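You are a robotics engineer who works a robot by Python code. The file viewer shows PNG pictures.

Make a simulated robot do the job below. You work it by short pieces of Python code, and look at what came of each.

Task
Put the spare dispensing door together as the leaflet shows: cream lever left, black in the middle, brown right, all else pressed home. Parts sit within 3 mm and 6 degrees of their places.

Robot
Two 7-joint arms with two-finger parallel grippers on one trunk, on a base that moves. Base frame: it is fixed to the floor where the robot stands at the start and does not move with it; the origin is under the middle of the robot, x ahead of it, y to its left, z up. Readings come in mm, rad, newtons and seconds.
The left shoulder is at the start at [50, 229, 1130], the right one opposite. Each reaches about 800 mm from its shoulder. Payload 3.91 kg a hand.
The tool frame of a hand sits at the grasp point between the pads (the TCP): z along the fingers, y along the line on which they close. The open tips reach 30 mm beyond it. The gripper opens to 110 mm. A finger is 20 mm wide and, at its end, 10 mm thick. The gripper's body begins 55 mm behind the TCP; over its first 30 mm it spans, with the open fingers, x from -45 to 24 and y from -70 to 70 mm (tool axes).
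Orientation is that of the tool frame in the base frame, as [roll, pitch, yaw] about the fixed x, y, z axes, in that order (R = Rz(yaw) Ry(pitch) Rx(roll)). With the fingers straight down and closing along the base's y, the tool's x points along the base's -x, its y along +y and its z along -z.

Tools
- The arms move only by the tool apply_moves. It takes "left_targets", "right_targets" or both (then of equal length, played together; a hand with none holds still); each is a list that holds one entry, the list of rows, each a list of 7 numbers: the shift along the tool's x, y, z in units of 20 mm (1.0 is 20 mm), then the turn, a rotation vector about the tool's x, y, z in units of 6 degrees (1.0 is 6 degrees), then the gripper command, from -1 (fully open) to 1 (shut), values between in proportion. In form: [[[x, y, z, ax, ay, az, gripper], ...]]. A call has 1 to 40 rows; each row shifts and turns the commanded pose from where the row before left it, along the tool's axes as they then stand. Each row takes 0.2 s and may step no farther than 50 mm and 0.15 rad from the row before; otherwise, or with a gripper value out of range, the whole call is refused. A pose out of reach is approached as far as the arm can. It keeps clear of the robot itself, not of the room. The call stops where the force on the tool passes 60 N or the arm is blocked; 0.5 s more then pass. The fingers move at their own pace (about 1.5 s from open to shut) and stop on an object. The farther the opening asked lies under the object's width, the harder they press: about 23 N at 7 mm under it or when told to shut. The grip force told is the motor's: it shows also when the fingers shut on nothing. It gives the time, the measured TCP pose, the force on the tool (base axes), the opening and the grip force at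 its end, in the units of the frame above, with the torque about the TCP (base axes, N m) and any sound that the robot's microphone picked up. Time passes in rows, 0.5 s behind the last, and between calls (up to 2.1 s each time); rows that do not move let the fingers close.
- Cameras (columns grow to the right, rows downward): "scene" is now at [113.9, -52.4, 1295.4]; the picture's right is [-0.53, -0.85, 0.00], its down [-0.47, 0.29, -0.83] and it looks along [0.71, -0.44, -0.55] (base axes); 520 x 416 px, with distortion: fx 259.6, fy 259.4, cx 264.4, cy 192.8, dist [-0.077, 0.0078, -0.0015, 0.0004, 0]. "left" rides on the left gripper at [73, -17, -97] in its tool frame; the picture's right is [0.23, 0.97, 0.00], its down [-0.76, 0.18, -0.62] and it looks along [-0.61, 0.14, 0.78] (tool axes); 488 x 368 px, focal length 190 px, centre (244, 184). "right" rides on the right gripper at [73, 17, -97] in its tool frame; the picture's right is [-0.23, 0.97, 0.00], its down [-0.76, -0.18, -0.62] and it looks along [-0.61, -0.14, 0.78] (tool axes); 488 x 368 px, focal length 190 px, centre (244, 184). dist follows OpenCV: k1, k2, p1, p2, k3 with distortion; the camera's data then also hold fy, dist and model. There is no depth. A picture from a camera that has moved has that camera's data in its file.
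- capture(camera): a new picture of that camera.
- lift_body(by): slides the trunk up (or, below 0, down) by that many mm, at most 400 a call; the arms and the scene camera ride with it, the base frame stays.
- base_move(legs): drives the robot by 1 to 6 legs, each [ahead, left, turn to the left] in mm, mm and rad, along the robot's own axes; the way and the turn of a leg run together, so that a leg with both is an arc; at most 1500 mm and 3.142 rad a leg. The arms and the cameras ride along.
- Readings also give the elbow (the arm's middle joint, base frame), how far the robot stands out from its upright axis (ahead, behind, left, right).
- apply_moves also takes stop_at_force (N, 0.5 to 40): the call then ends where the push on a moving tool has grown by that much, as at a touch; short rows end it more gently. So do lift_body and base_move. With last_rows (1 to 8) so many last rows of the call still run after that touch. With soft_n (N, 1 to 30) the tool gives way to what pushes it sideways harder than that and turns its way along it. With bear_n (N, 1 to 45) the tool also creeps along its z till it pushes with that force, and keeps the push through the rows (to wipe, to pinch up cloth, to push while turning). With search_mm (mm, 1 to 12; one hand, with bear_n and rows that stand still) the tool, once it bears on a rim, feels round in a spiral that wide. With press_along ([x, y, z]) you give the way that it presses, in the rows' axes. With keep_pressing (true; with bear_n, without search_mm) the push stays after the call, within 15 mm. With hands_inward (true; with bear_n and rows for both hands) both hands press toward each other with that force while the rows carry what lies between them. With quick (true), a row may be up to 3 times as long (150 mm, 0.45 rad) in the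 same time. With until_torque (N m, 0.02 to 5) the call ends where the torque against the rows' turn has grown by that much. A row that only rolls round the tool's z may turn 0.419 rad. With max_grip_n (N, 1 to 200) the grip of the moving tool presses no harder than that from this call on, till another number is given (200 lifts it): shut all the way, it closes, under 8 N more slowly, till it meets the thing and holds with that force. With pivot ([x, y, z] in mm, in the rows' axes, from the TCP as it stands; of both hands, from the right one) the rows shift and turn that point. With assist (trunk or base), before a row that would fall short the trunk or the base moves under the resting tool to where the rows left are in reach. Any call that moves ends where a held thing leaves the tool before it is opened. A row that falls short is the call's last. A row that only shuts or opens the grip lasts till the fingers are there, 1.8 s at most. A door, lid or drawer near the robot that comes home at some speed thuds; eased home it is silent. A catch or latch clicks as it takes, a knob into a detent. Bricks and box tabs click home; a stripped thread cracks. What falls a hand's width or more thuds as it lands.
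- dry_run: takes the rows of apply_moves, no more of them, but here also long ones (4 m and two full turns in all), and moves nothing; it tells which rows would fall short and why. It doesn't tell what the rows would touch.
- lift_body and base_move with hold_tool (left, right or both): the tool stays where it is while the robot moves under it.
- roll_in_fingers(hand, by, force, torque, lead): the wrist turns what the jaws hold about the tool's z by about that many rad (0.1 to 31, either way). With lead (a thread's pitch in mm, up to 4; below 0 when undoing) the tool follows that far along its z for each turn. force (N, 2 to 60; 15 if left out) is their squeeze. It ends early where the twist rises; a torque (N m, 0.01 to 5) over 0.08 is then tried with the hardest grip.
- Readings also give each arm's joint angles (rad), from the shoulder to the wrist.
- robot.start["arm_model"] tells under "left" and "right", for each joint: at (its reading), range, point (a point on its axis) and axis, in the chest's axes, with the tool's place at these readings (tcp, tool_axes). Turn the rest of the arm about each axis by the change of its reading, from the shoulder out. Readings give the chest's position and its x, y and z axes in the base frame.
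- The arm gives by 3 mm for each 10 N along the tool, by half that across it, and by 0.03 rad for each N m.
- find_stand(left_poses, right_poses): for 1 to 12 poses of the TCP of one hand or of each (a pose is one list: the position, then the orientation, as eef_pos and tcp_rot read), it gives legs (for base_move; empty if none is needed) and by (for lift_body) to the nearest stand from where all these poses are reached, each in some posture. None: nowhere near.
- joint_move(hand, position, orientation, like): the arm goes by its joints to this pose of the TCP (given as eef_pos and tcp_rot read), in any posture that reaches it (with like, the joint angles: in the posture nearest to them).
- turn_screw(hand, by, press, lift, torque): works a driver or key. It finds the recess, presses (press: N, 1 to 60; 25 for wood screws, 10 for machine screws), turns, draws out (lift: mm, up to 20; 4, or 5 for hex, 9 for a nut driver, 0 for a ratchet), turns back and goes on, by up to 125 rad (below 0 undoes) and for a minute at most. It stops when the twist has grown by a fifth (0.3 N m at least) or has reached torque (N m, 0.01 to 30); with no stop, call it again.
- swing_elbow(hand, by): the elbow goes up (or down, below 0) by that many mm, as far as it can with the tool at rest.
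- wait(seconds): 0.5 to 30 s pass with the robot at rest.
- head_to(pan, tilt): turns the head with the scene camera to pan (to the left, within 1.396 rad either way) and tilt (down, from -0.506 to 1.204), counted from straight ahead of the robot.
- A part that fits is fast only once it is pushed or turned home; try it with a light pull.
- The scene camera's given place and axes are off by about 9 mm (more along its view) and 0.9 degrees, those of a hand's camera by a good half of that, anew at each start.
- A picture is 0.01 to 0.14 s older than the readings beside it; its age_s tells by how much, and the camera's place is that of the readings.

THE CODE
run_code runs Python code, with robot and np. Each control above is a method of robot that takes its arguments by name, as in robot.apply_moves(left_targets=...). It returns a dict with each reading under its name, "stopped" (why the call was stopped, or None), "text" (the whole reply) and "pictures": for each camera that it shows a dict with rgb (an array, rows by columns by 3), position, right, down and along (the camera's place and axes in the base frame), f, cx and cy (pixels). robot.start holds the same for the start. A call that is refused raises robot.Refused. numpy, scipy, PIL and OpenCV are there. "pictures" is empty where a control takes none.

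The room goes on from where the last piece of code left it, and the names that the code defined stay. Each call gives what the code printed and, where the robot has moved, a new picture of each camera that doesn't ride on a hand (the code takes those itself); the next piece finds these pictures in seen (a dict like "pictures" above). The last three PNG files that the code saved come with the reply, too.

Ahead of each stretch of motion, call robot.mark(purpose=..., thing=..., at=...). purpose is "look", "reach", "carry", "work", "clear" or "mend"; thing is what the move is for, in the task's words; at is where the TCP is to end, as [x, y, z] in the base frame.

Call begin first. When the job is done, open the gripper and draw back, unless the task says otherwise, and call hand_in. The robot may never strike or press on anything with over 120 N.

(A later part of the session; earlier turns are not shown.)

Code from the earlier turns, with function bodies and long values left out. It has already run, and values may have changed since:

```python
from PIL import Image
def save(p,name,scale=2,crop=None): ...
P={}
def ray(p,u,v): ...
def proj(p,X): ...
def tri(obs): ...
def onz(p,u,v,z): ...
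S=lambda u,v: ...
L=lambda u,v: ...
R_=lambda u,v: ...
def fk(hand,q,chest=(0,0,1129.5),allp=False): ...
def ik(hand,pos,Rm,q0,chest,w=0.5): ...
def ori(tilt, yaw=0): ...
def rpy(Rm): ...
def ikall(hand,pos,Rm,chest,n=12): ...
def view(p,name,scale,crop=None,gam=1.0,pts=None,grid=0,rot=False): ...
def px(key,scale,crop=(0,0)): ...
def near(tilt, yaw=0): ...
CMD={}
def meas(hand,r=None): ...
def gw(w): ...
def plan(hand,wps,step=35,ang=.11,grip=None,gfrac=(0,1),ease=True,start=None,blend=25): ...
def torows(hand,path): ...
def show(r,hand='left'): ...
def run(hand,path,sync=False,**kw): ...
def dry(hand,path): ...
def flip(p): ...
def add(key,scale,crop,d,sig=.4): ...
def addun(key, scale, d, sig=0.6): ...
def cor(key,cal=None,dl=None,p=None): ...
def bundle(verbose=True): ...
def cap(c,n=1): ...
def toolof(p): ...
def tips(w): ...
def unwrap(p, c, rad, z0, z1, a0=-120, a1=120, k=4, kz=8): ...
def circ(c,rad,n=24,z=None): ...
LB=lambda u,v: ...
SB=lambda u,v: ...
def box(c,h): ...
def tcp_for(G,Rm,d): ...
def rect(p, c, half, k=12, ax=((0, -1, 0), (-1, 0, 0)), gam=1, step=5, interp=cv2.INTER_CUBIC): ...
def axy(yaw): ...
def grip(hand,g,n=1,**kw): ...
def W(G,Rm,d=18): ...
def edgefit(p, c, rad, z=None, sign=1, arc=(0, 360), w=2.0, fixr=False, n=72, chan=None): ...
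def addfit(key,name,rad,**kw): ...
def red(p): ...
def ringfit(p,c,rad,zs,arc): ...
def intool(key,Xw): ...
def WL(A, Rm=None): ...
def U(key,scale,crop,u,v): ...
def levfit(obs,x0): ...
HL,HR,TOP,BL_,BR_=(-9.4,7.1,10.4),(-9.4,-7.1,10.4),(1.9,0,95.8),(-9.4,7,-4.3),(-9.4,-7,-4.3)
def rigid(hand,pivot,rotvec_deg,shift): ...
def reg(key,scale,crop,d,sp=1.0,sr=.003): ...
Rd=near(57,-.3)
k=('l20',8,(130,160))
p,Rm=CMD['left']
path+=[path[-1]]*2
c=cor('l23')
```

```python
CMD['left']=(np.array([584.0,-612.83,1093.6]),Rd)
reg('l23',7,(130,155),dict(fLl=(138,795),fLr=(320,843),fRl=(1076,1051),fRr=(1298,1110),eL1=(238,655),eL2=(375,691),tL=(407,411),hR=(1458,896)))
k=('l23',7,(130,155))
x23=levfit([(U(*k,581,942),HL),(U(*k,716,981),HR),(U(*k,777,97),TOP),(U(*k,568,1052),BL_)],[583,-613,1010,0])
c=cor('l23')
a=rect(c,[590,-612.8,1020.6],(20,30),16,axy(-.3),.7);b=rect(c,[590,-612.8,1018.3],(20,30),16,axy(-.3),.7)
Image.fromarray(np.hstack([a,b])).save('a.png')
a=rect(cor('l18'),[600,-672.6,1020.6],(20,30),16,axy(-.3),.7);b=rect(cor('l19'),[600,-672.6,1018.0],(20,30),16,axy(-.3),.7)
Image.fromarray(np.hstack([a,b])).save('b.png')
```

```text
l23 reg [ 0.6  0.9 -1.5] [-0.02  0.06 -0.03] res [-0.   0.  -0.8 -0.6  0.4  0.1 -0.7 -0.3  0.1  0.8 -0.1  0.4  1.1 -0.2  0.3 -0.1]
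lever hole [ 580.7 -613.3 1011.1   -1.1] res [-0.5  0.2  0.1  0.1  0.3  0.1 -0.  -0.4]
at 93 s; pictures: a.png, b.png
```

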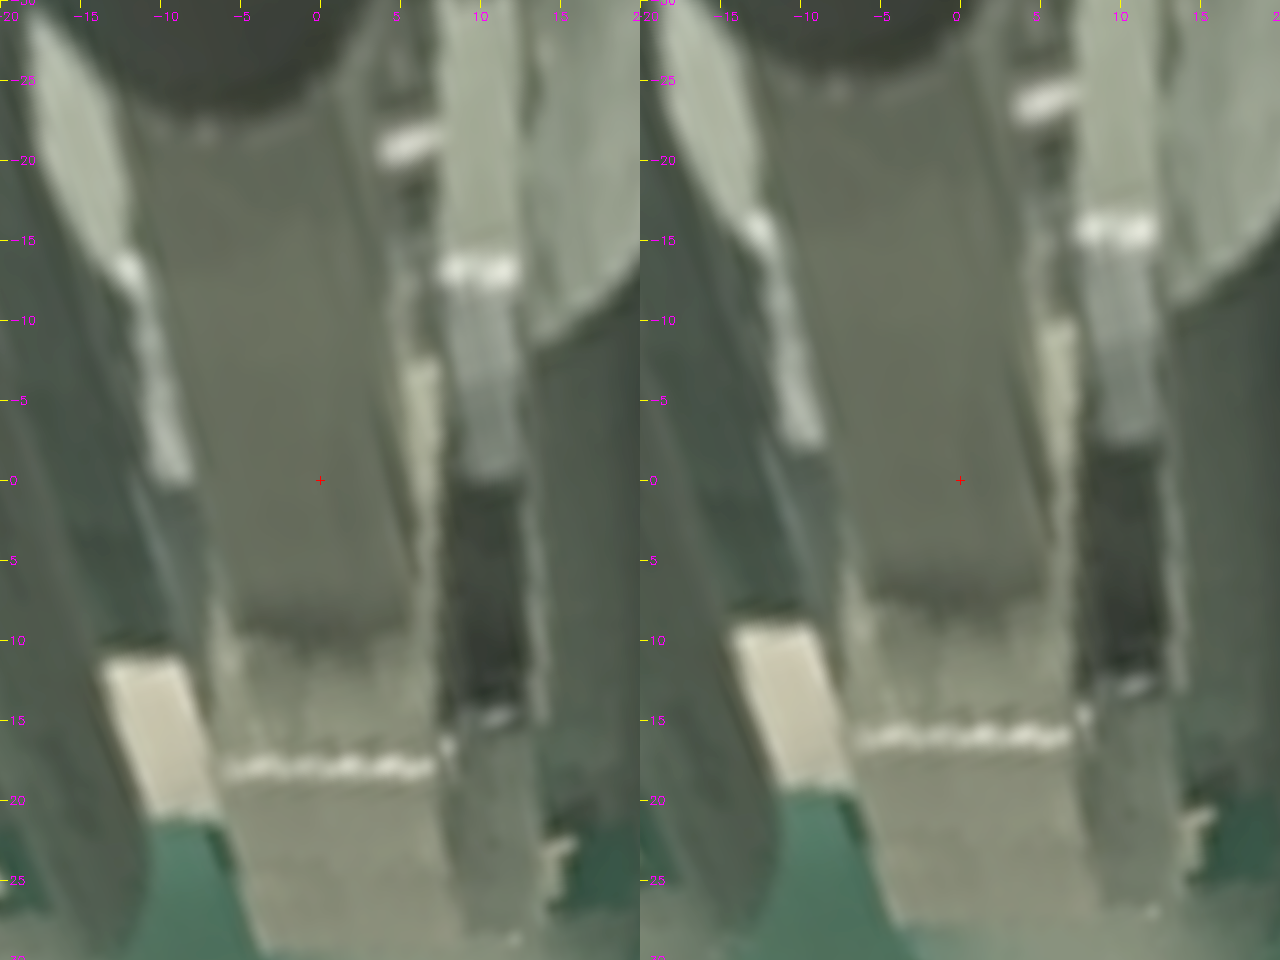

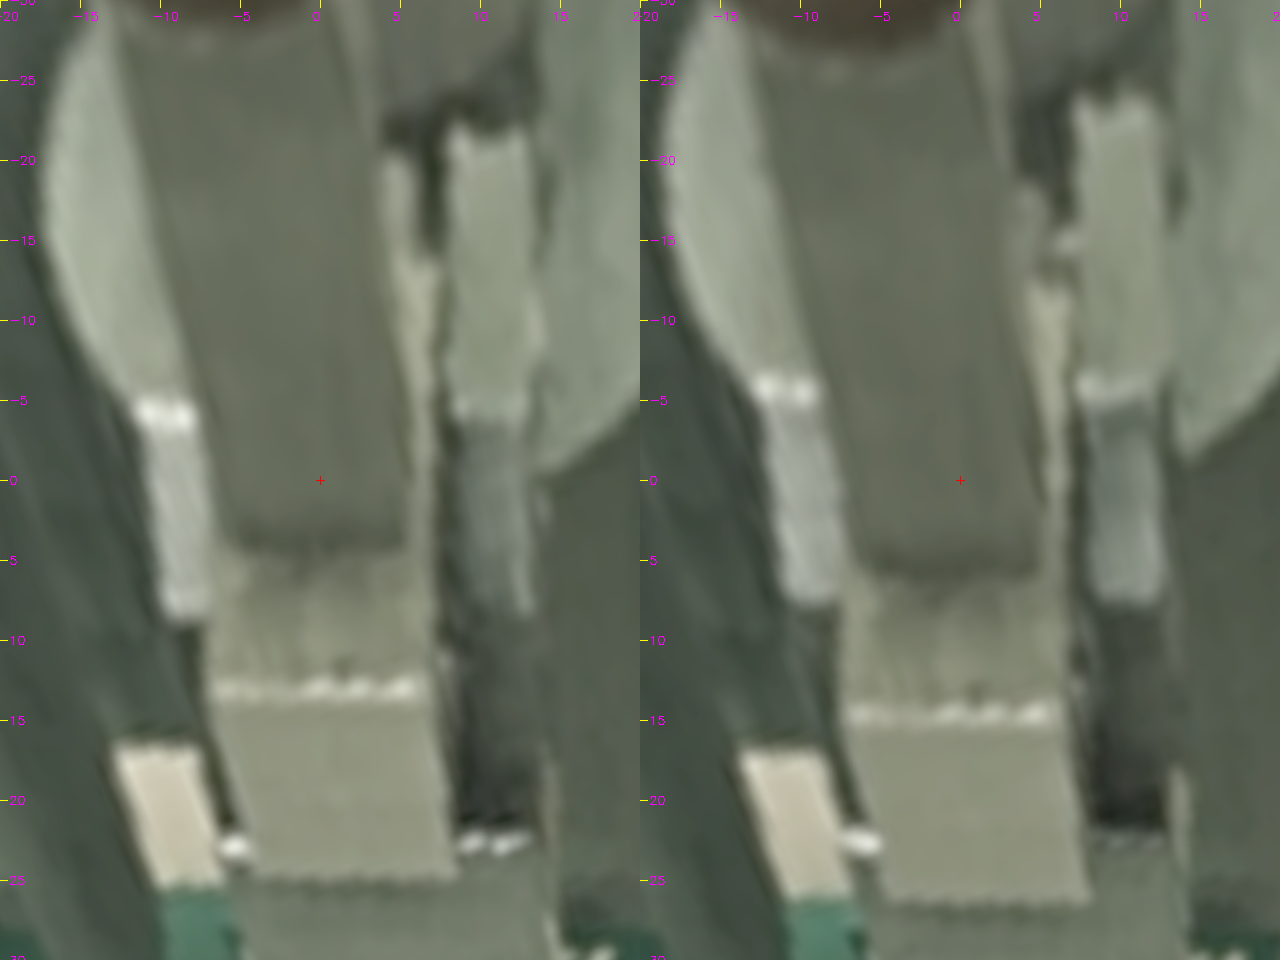

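```python
p,Rm=CMD['left']
path=[(p+[-1.5,.5,0],Rm,1.),(p+[-1.5,1.0,0],Rm,1.)]+plan('left',[(p+[7,1.0,0],Rm),(p+[12,.9,-2.8],Rm)],step=2.5,ease=False,blend=0,start=(p+[-1.5,1,0],Rm));path+=[path[-1]]*2
r=run('left',path,stop_at_force=1.8)
P['l24']=flip(cap('left',6));c=cor('l24')
view(c,'a.png',7,(130,155,350,330),.7,grid=10)
```

```text
t=94.2 left pos [ 583.1 -612.9 1094.4] cmd [ 596.  -611.9 1090.8] rot err deg [-0.   0.3 -0.1] F [0.3, -0.2, -1.4] M [0.03, 0.0, 0.01] w 21.3 gf 23.0 stopped stopped in row 5 (left hand): the force on the tool changed by as much as was asked; the commanded pose now lies on the row's line, as far along as the tool got
   | left joints allow a turn about the tool's z of: [4.538, -1.396]
   | stopped in row 5 (left hand): the force on the tool changed by as much as was asked; the commanded pose now lies on the row's line, as far along as the tool got
at 94 s; pictures: scene, a.png
```

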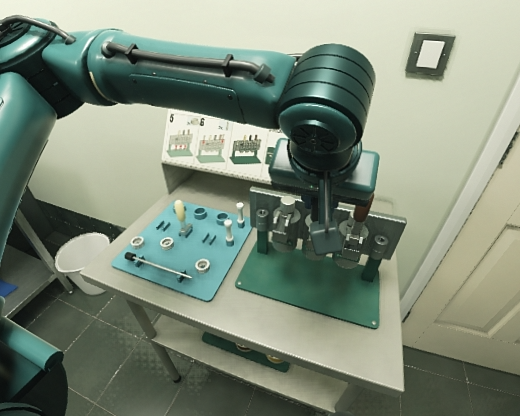

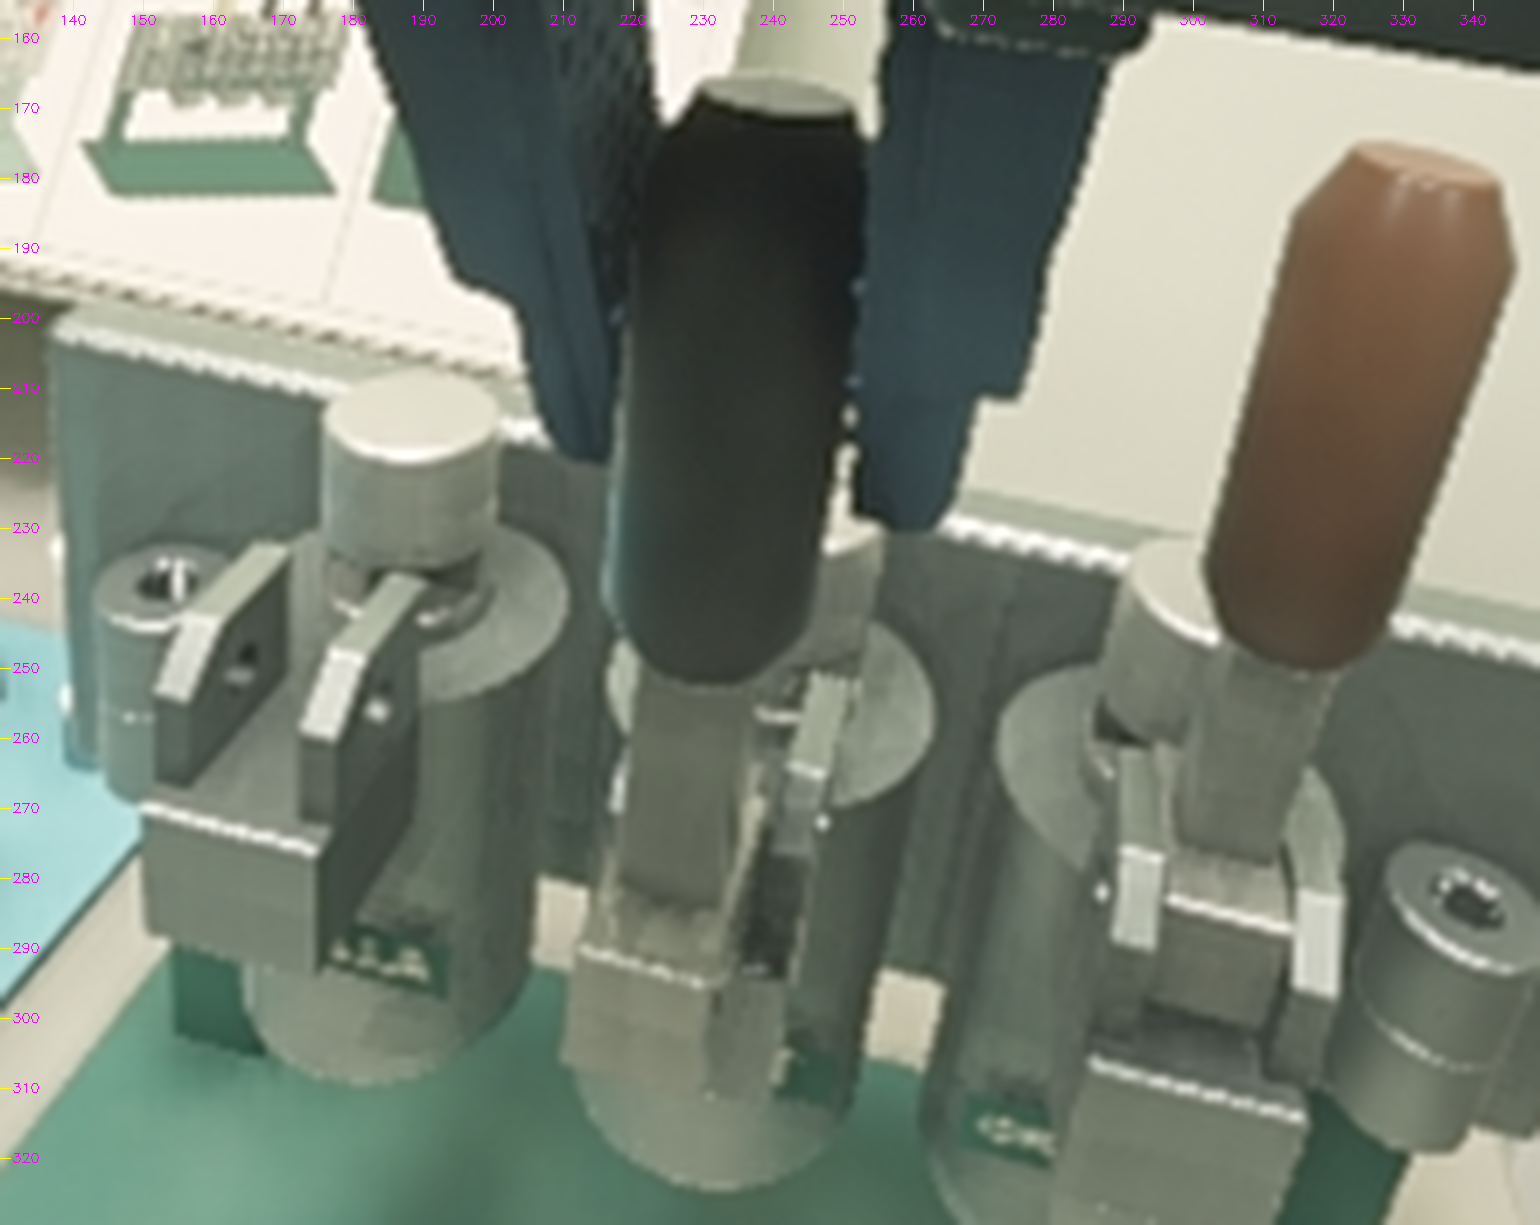

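```python
CMD['left']=(np.array([584.0,-611.83,1093.6]),Rd)
reg('l24',7,(130,155),dict(fLl=(141,803),fLr=(324,851),fRl=(1088,1058),fRr=(1309,1118),eL1=(243,663),eL2=(379,699),tL=(412,416),hR=(1470,902)))
k=('l24',7,(130,155))
x24=levfit([(U(*k,577,947),HL),(U(*k,712,987),HR),(U(*k,777,96),TOP),(U(*k,561,1059),BL_)],[583,-613,1010,0])
P['l24']['rgb']=flip(cap('left',16))['rgb'];c=cor('l24')
a=rect(c,[590,-612.8,1020.6],(20,30),16,axy(-.3),.7);b=rect(c,[590,-612.8,1018.3],(20,30),16,axy(-.3),.7)
Image.fromarray(np.hstack([a,b])).save('a.png')
# front faces of the ears, seen earlier without a lever
ims=[rect(cor(kk),[598.2,yy,1008],(18,16),18,((0,-1,0),(0,0,-1)),.7) for kk,yy in(('l9',-612.8),('l6',-672.6),('l13',-553))]
Image.fromarray(np.hstack(ims)).save('b.png')
P['r24']=flip(cap('right',8));view(cor('r24'),'c.png',16,(15,215,75,270),.7,grid=10)
```

```text
l24 reg [-0.2  0.1 -0.9] [ 0.07  0.04 -0.09] res [ 0.   0.  -0.7 -0.6  0.3  0.4 -0.4 -0.1 -0.1  0.6  0.   0.3  1.  -0.3  0.  -0.3]
lever hole [ 580.9 -611.8 1010.6    0.6] res [-0.6  0.2  0.1 -0.1  0.2  0.   0.2 -0.1]
at 94 s; pictures: a.png, b.png, c.png
```

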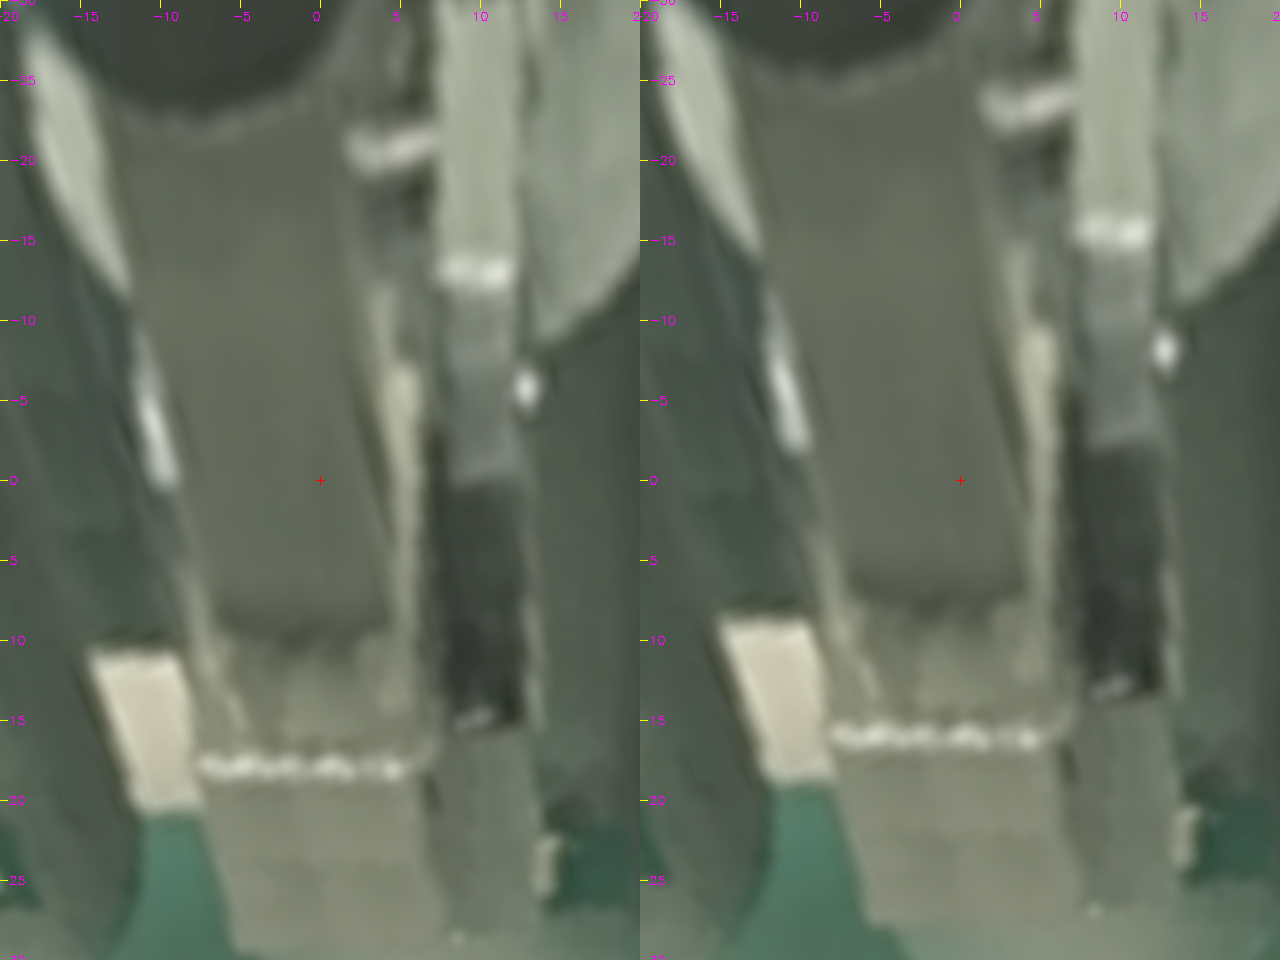

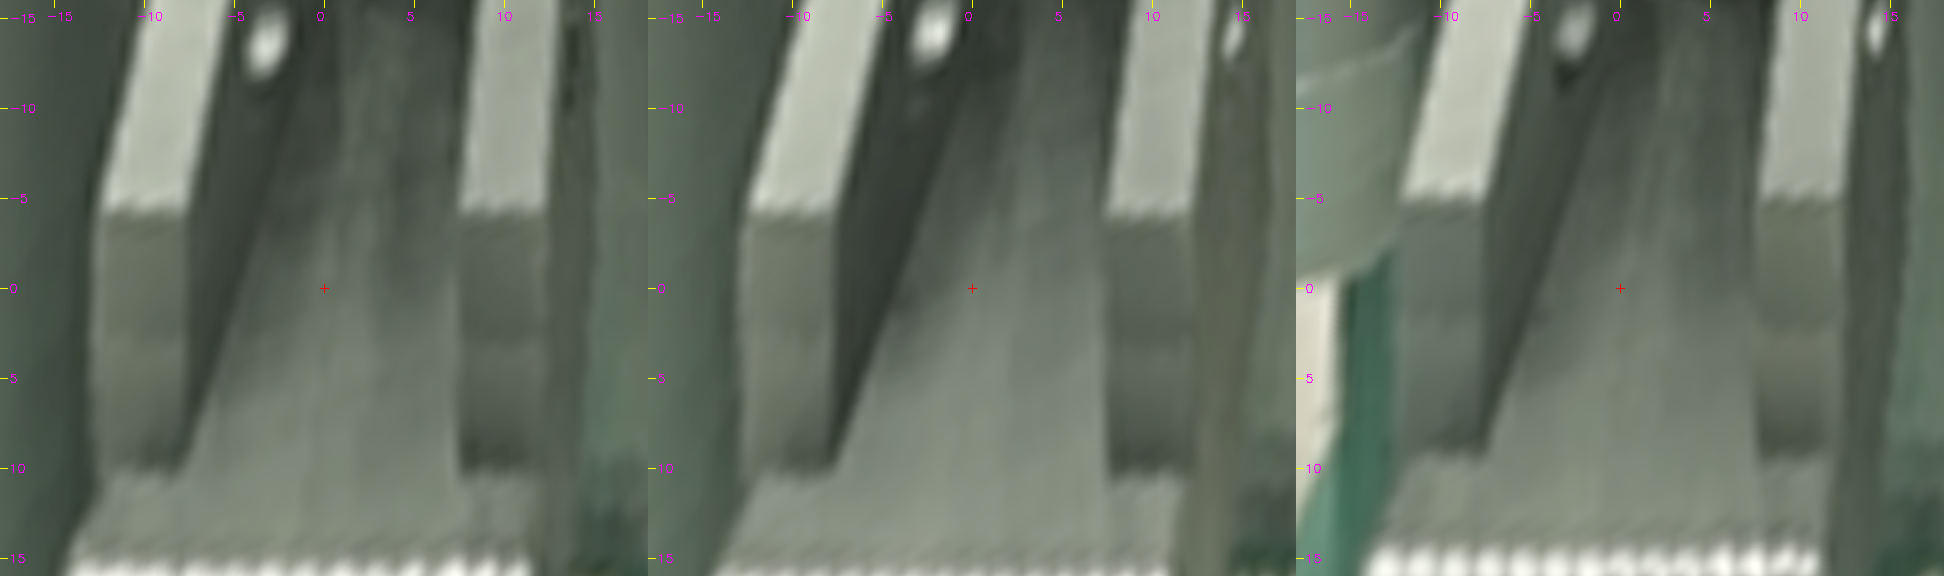

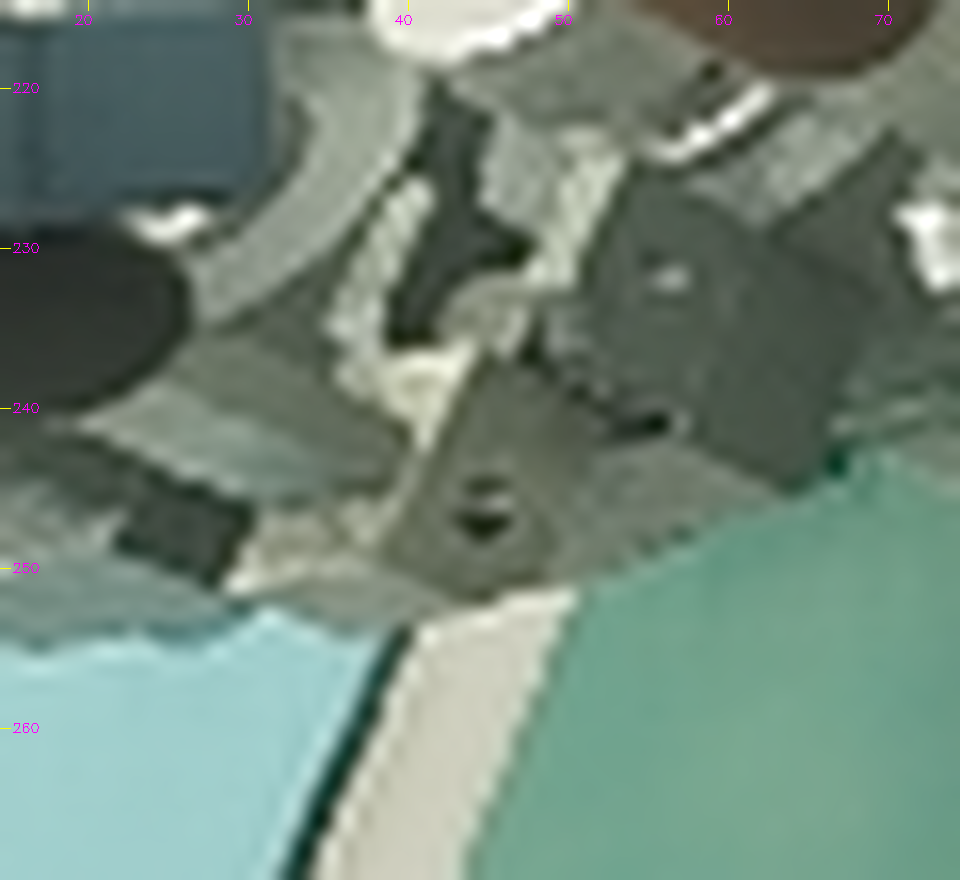

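```python
t1=rigid('left',x24[:3],[0,-1.0,0],[-.5,-.55,0]);p,Rm=t1
path=[(p,Rm,1.)]+plan('left',[(p+[7.5,0,0],Rm),(p+[14,-.05,-2.8],Rm)],step=2.5,ease=False,blend=0,start=t1);path+=[path[-1]]*2
r=run('left',path,stop_at_force=1.8)
P['l25']=flip(cap('left',6));c=cor('l25')
view(c,'a.png',7,(130,155,350,330),.7,grid=10)
```

```text
t=96.1 left pos [ 595.1 -613.5 1091.6] cmd [ 596.1 -612.4 1090.8] rot err deg [-0.3  0.1 -0. ] F [0.0, 0.4, -0.9] M [0.02, 0.0, 0.0] w 21.3 gf 22.9 stopped None
   | left joints allow a turn about the tool's z of: [4.538, -1.396]
at 96 s; pictures: scene, a.png
```

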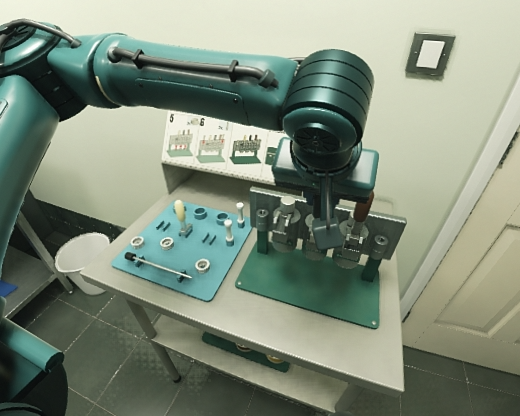

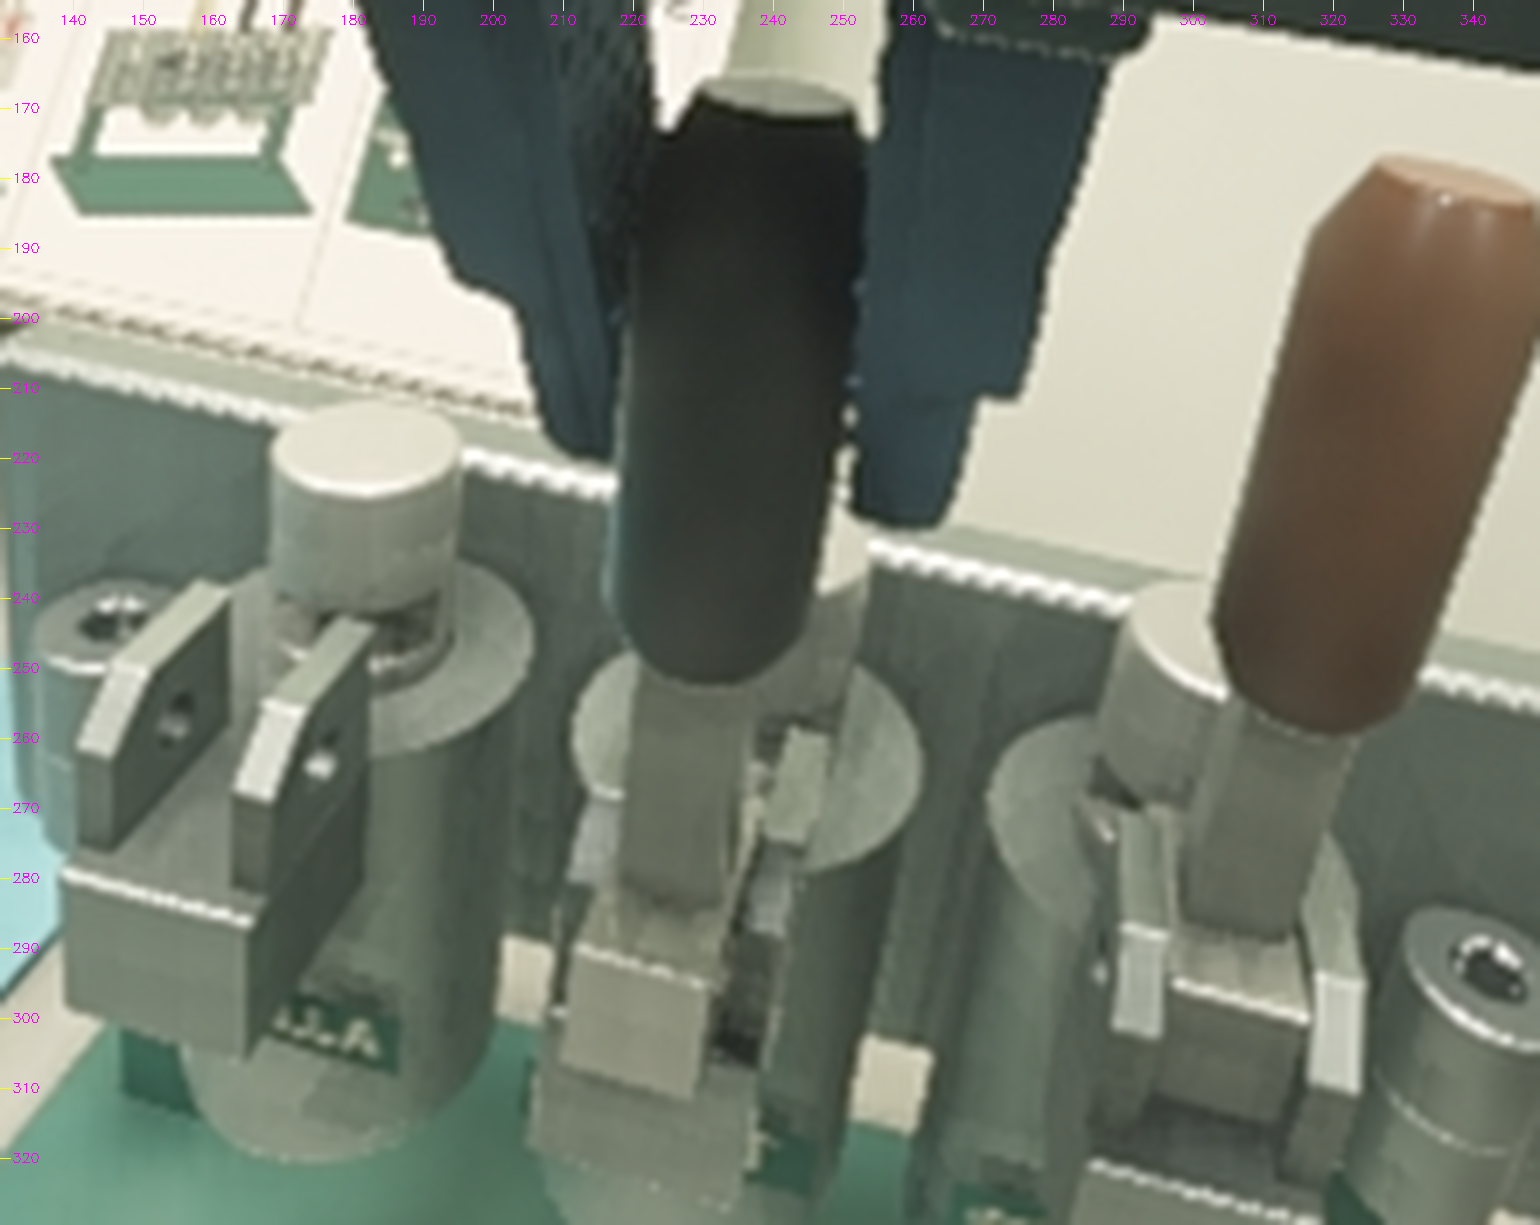

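```python
reg('l25',7,(130,155),dict(fLl=(61,870),fLr=(255,921),fRl=(1088,1162),eL1=(177,717),eL2=(321,756),tL=(366,449),hR=(1487,966),hL=(113,620)))
k=('l25',7,(130,155))
x25=levfit([(U(*k,575,946),HL),(U(*k,712,987),HR),(U(*k,777,96),TOP),(U(*k,559,1060),BL_),(U(*k,694,1101),BR_)],[595,-613,1008,0])
P['r25']=flip(cap('right',6));view(cor('r25'),'c.png',16,(15,205,75,260),.7,grid=10)
print('brown heel',onz(*U(*k,1241,1001),1018),'ear edges',onz(*U(*k,1145,930),1018.3),onz(*U(*k,1341,978),1018.3))
```

```text
l25 reg [-0.2  0.2 -0. ] [ 0.04  0.13 -0.17] res [-0.  -0.  -0.4 -0.3 -0.4 -0.3 -0.2  0.5  0.1  0.2  1.  -0.4  0.3  0.2 -0.2  0.2]
lever hole [ 593.5 -612.7 1008.8    0.1] res [-0.5  0.4 -0.1  0.   0.4  0.   0.2 -0.  -0.1 -0.5]
brown heel [ 599.775 -672.397 1018.   ] ear edges [ 605.52  -662.939 1018.3  ] [ 605.777 -683.521 1018.3  ]
at 96 s; pictures: c.png
```

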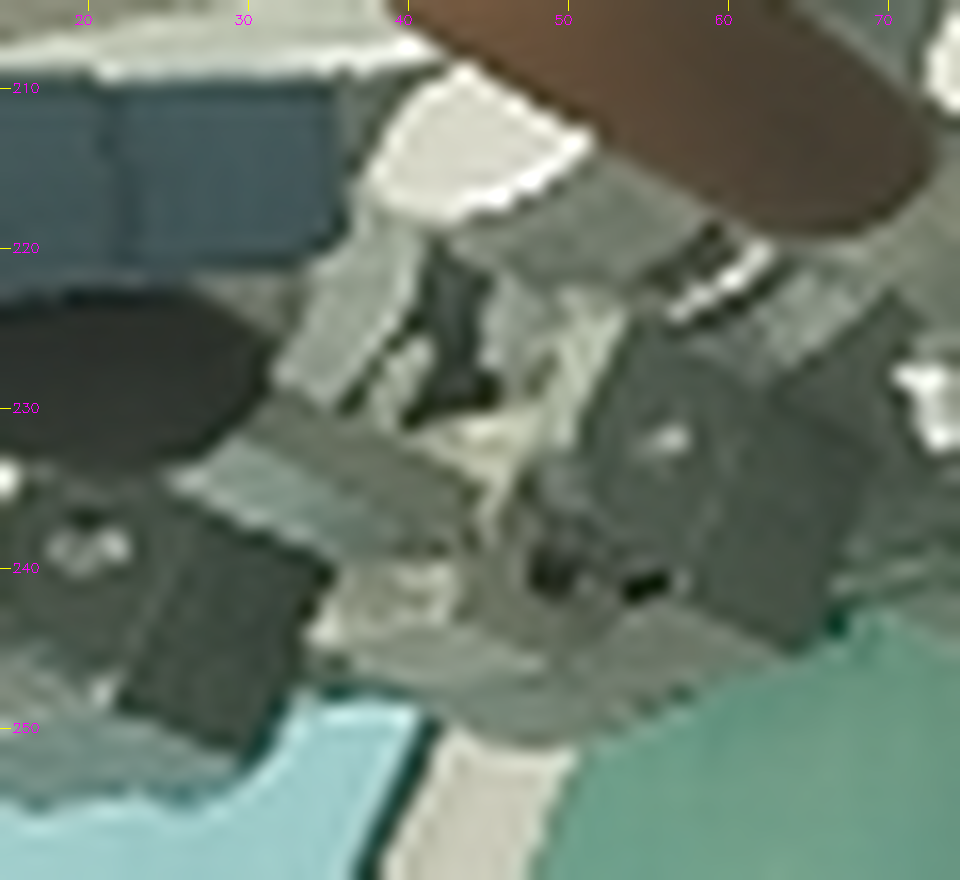

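```python
p,Rm=CMD['left']
r=run('left',[(p+[1.5,0,-.7],Rm,1.)]+[(p+[3,0,-1.3],Rm,1.)]*4)
fz=r['left_force'][2]
dzc=-0.5 if fz<-1.0 else (fz+1.6)*.27
print('dz',dzc)
```

```text
t=97.2 left pos [ 596.7 -612.9 1090.7] cmd [ 599.1 -612.4 1089.5] rot err deg [-0.3  0.1 -0.2] F [-0.8, -1.1, 3.1] M [-0.1, 0.03, 0.02] w 21.3 gf 22.9 stopped None
   | left joints allow a turn about the tool's z of: [4.538, -1.396]
dz 1.2690000000000001
at 97 s; pictures: scene
```

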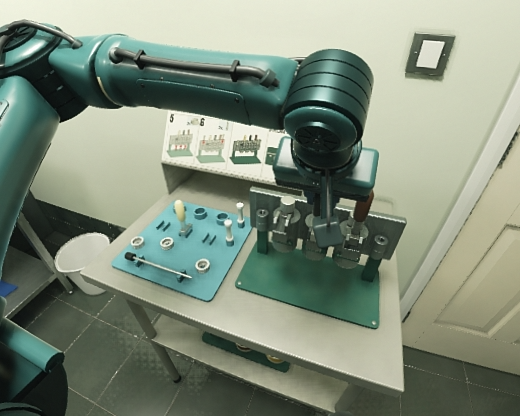

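```python
p,Rm=CMD['left']
path=plan('left',[(p+[.5,-.2,1.3],Rm),(p+[14.4,-.3,1.3],Rm)],step=2.5,ease=False,blend=0);path+=[path[-1]]*2
r=run('left',path)
P['l26']=flip(cap('left',8));c=cor('l26')
view(c,'a.png',7,(120,155,360,345),.7,grid=10)
```

```text
t=99.2 left pos [ 611.9 -612.5 1091.5] cmd [ 613.5 -612.7 1090.8] rot err deg [-0.   0.1 -0.2] F [-1.8, -0.6, -0.2] M [0.01, 0.21, -0.01] w 21.3 gf 23.6 stopped None
   | left joints allow a turn about the tool's z of: [4.538, -1.396]
at 99 s; pictures: scene, a.png
```

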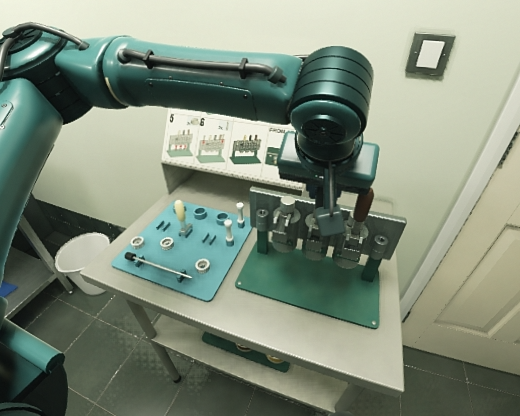

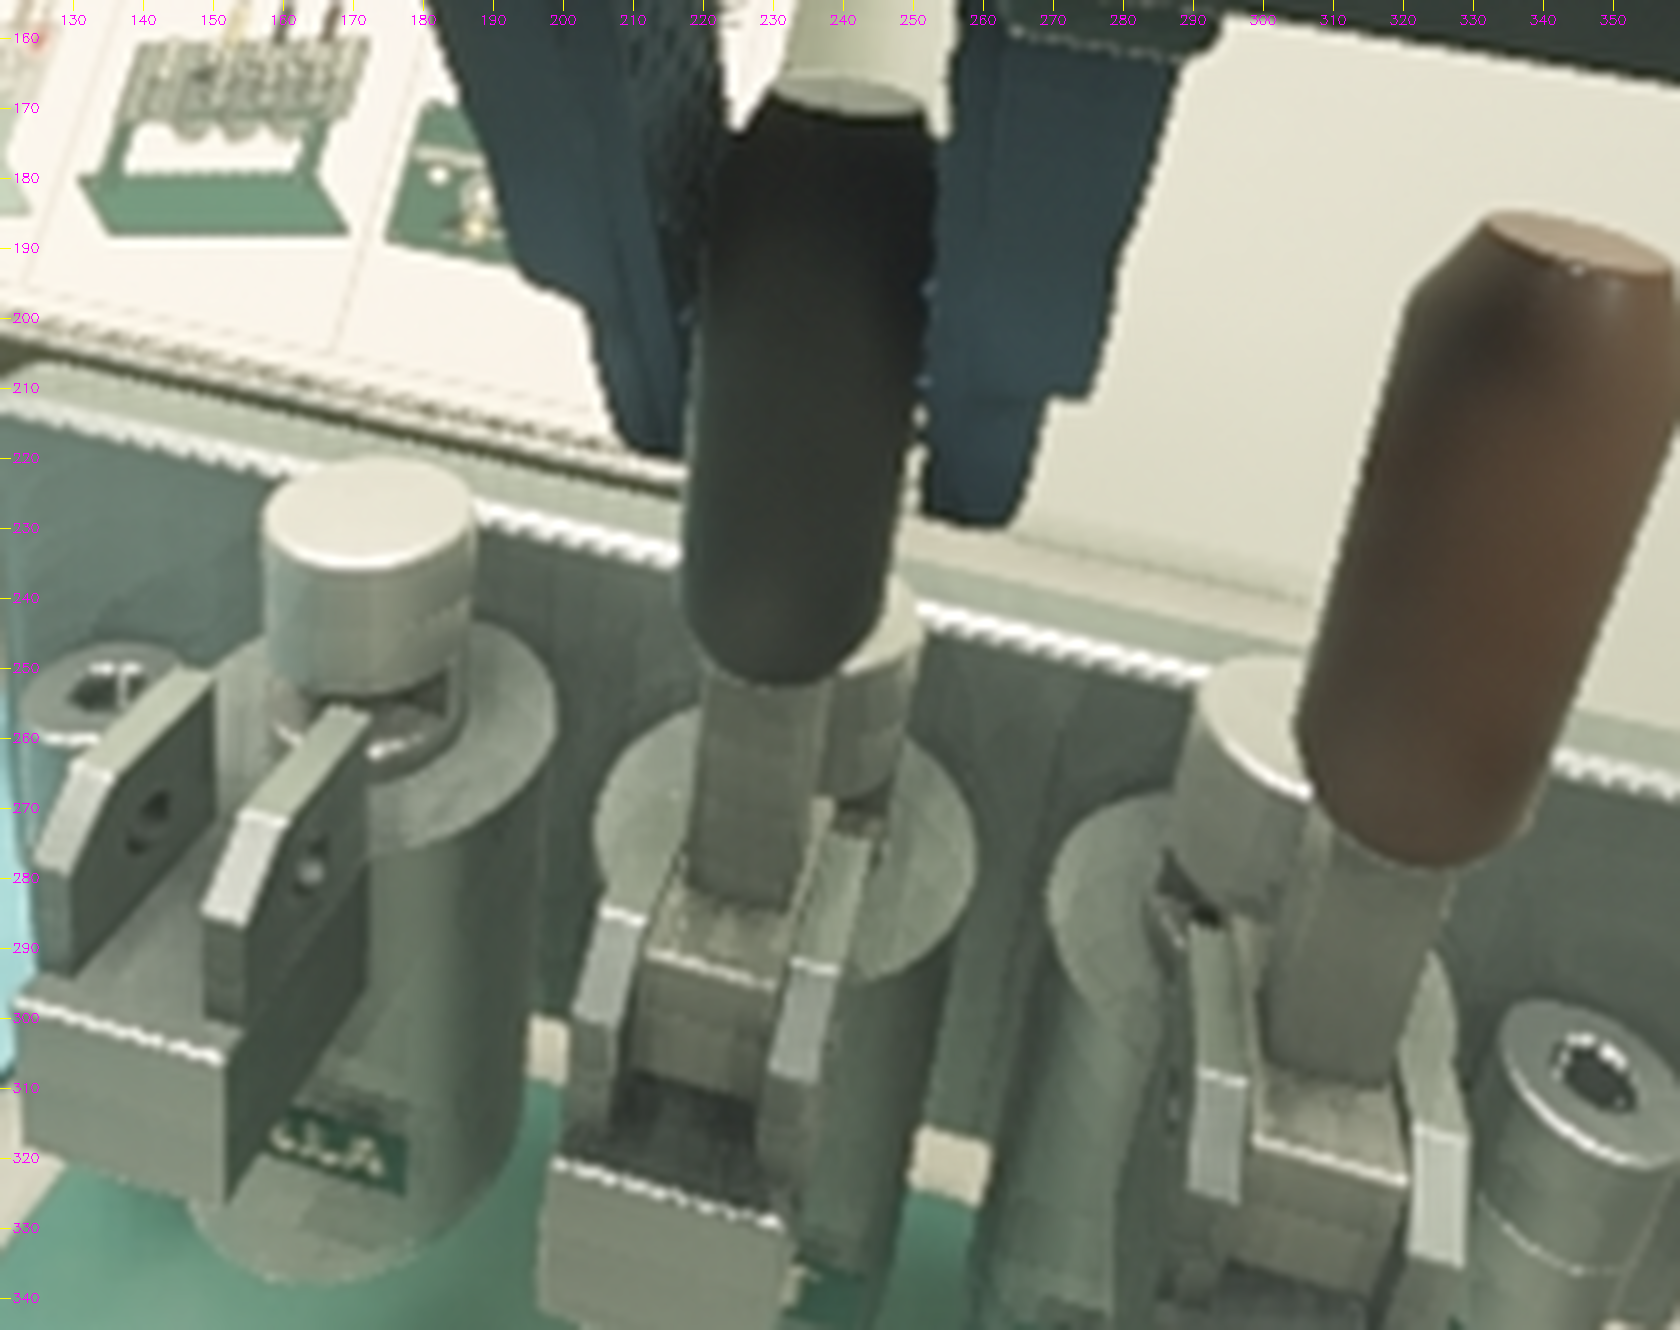

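```python
reg('l26',7,(120,155),dict(fLl=(12,999),fLr=(226,1060),fMl=(551,1161),fMr=(788,1225),eL1=(149,820),eL2=(314,862),tL=(368,514),hR=(1595,1072)))
k=('l26',7,(120,155))
x26=levfit([(U(*k,643,950),HL),(U(*k,780,988),HR),(U(*k,848,97),TOP),(U(*k,628,1068),BL_),(U(*k,762,1105),BR_)],[610,-613,1008,0])
xb=levfit([(U(*k,1252,1137),HL),(U(*k,1411,1182),HR),(U(*k,1580,243),TOP)],[610,-673,1008,0])
print('black heel',onz(*U(*k,711,969),1018),'ear edges',onz(*U(*k,624,913),1018.3),onz(*U(*k,815,966),1018.3))
print('brown heel',onz(*U(*k,1331,1159),1018),'ear edges',onz(*U(*k,1221,1074),1018.3),onz(*U(*k,1442,1134),1018.3))
c=cor('l26')
Image.fromarray(rect(c,[612,-613,1018.2],(80,28),10,axy(-.3),.7)).save('a.png')
Image.fromarray(rect(c,[644.3,-553.3,1003.3],18,16,axy(-.3),.7)).save('b.png')
```

```text
l26 reg [ 1.1 -0.1  0.5] [ 0.01 -0.05 -0.12] res [ 0.1  0.1 -0.3 -0.4  0.1 -0.6 -0.1 -0.  -0.2  0.7 -0.8  0.7  1.2 -0.5  0.   0. ]
lever hole [ 610.4 -612.9 1008.5    1.6] res [-0.4  0.3  0.   0.2  0.4  0.  -0.  -0.3 -0.1 -0.2]
lever hole [ 609.  -672.  1008.4   -0.6] res [-0.1  0.1  0.1 -0.1 -0.   0. ]
black heel [ 602.457 -612.783 1018.   ] ear edges [ 605.858 -602.516 1018.3  ] [ 605.568 -622.615 1018.3  ]
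brown heel [ 600.034 -672.238 1018.   ] ear edges [ 605.49  -662.671 1018.3  ] [ 605.323 -683.143 1018.3  ]
at 99 s; pictures: a.png, b.png
```

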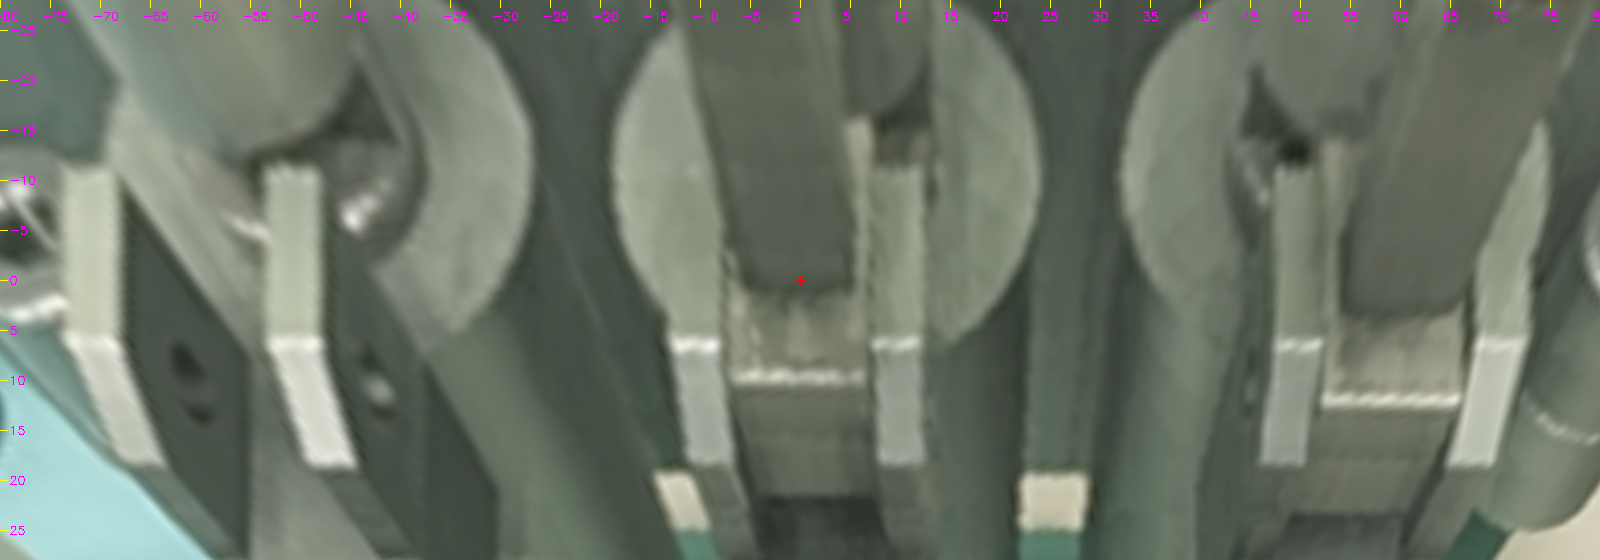

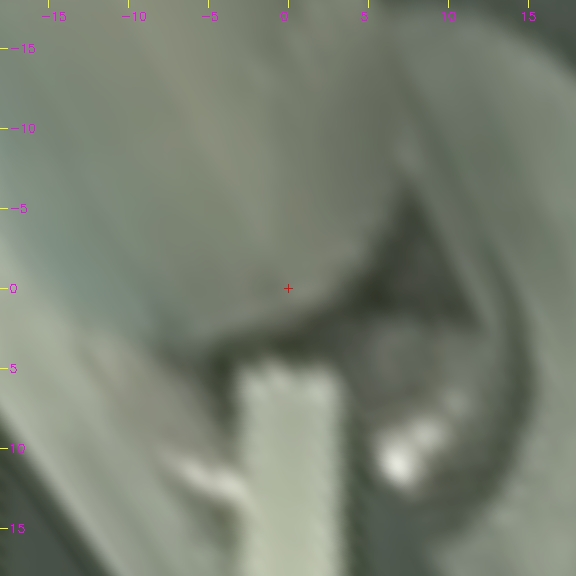

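```python
p,Rm=CMD['left']
robot.mark(purpose='clear',thing='black lever',at=(p+[-25,0,60]).tolist())
r=run('left',[(p,Rm,gw(42))])
A=np.array([678.3,-281.9,915])
robot.mark(purpose='reach',thing='cream lever',at=WL(A)[0].tolist())
path=plan('left',[(p+[-25,0,62],Rm),WL([605,-500,1140]),WL([655,-310,1040]),WL(A+[-8,0,60]),WL(A)],step=34,blend=16)
r=run('left',path)
P['l27']=flip(cap('left',6));c=cor('l27');print(toolof(P['l27'])[0])
view(c,'a.png',6,(130,140,350,330),.9,grid=10)
P['s27']=cap('scene',4);view(cor('s27'),'b.png',8,(245,165,415,285),.7)
```

```text
t=100.0 left pos [ 614.6 -612.3 1092.1] cmd [ 613.5 -612.7 1090.8] rot err deg [-0.   0.1 -0.2] F [0.5, -0.8, 0.1] M [-0.01, 0.03, -0.01] w 42.4 gf 0.0 stopped None
   | left joints allow a turn about the tool's z of: [4.538, -1.396]
t=104.0 left pos [ 676.7 -280.9  918.9] cmd [ 676.1 -281.9  918.4] rot err deg [-0.1  0.1 -0.2] F [-0.6, -0.1, -0.2] M [-0.02, 0.0, -0.01] w 42.4 gf 0.1 stopped None
   | left joints allow a turn about the tool's z of: [3.84, -2.269]
[ 676.188 -280.559  917.871]
at 104 s; pictures: scene, a.png, b.png
```

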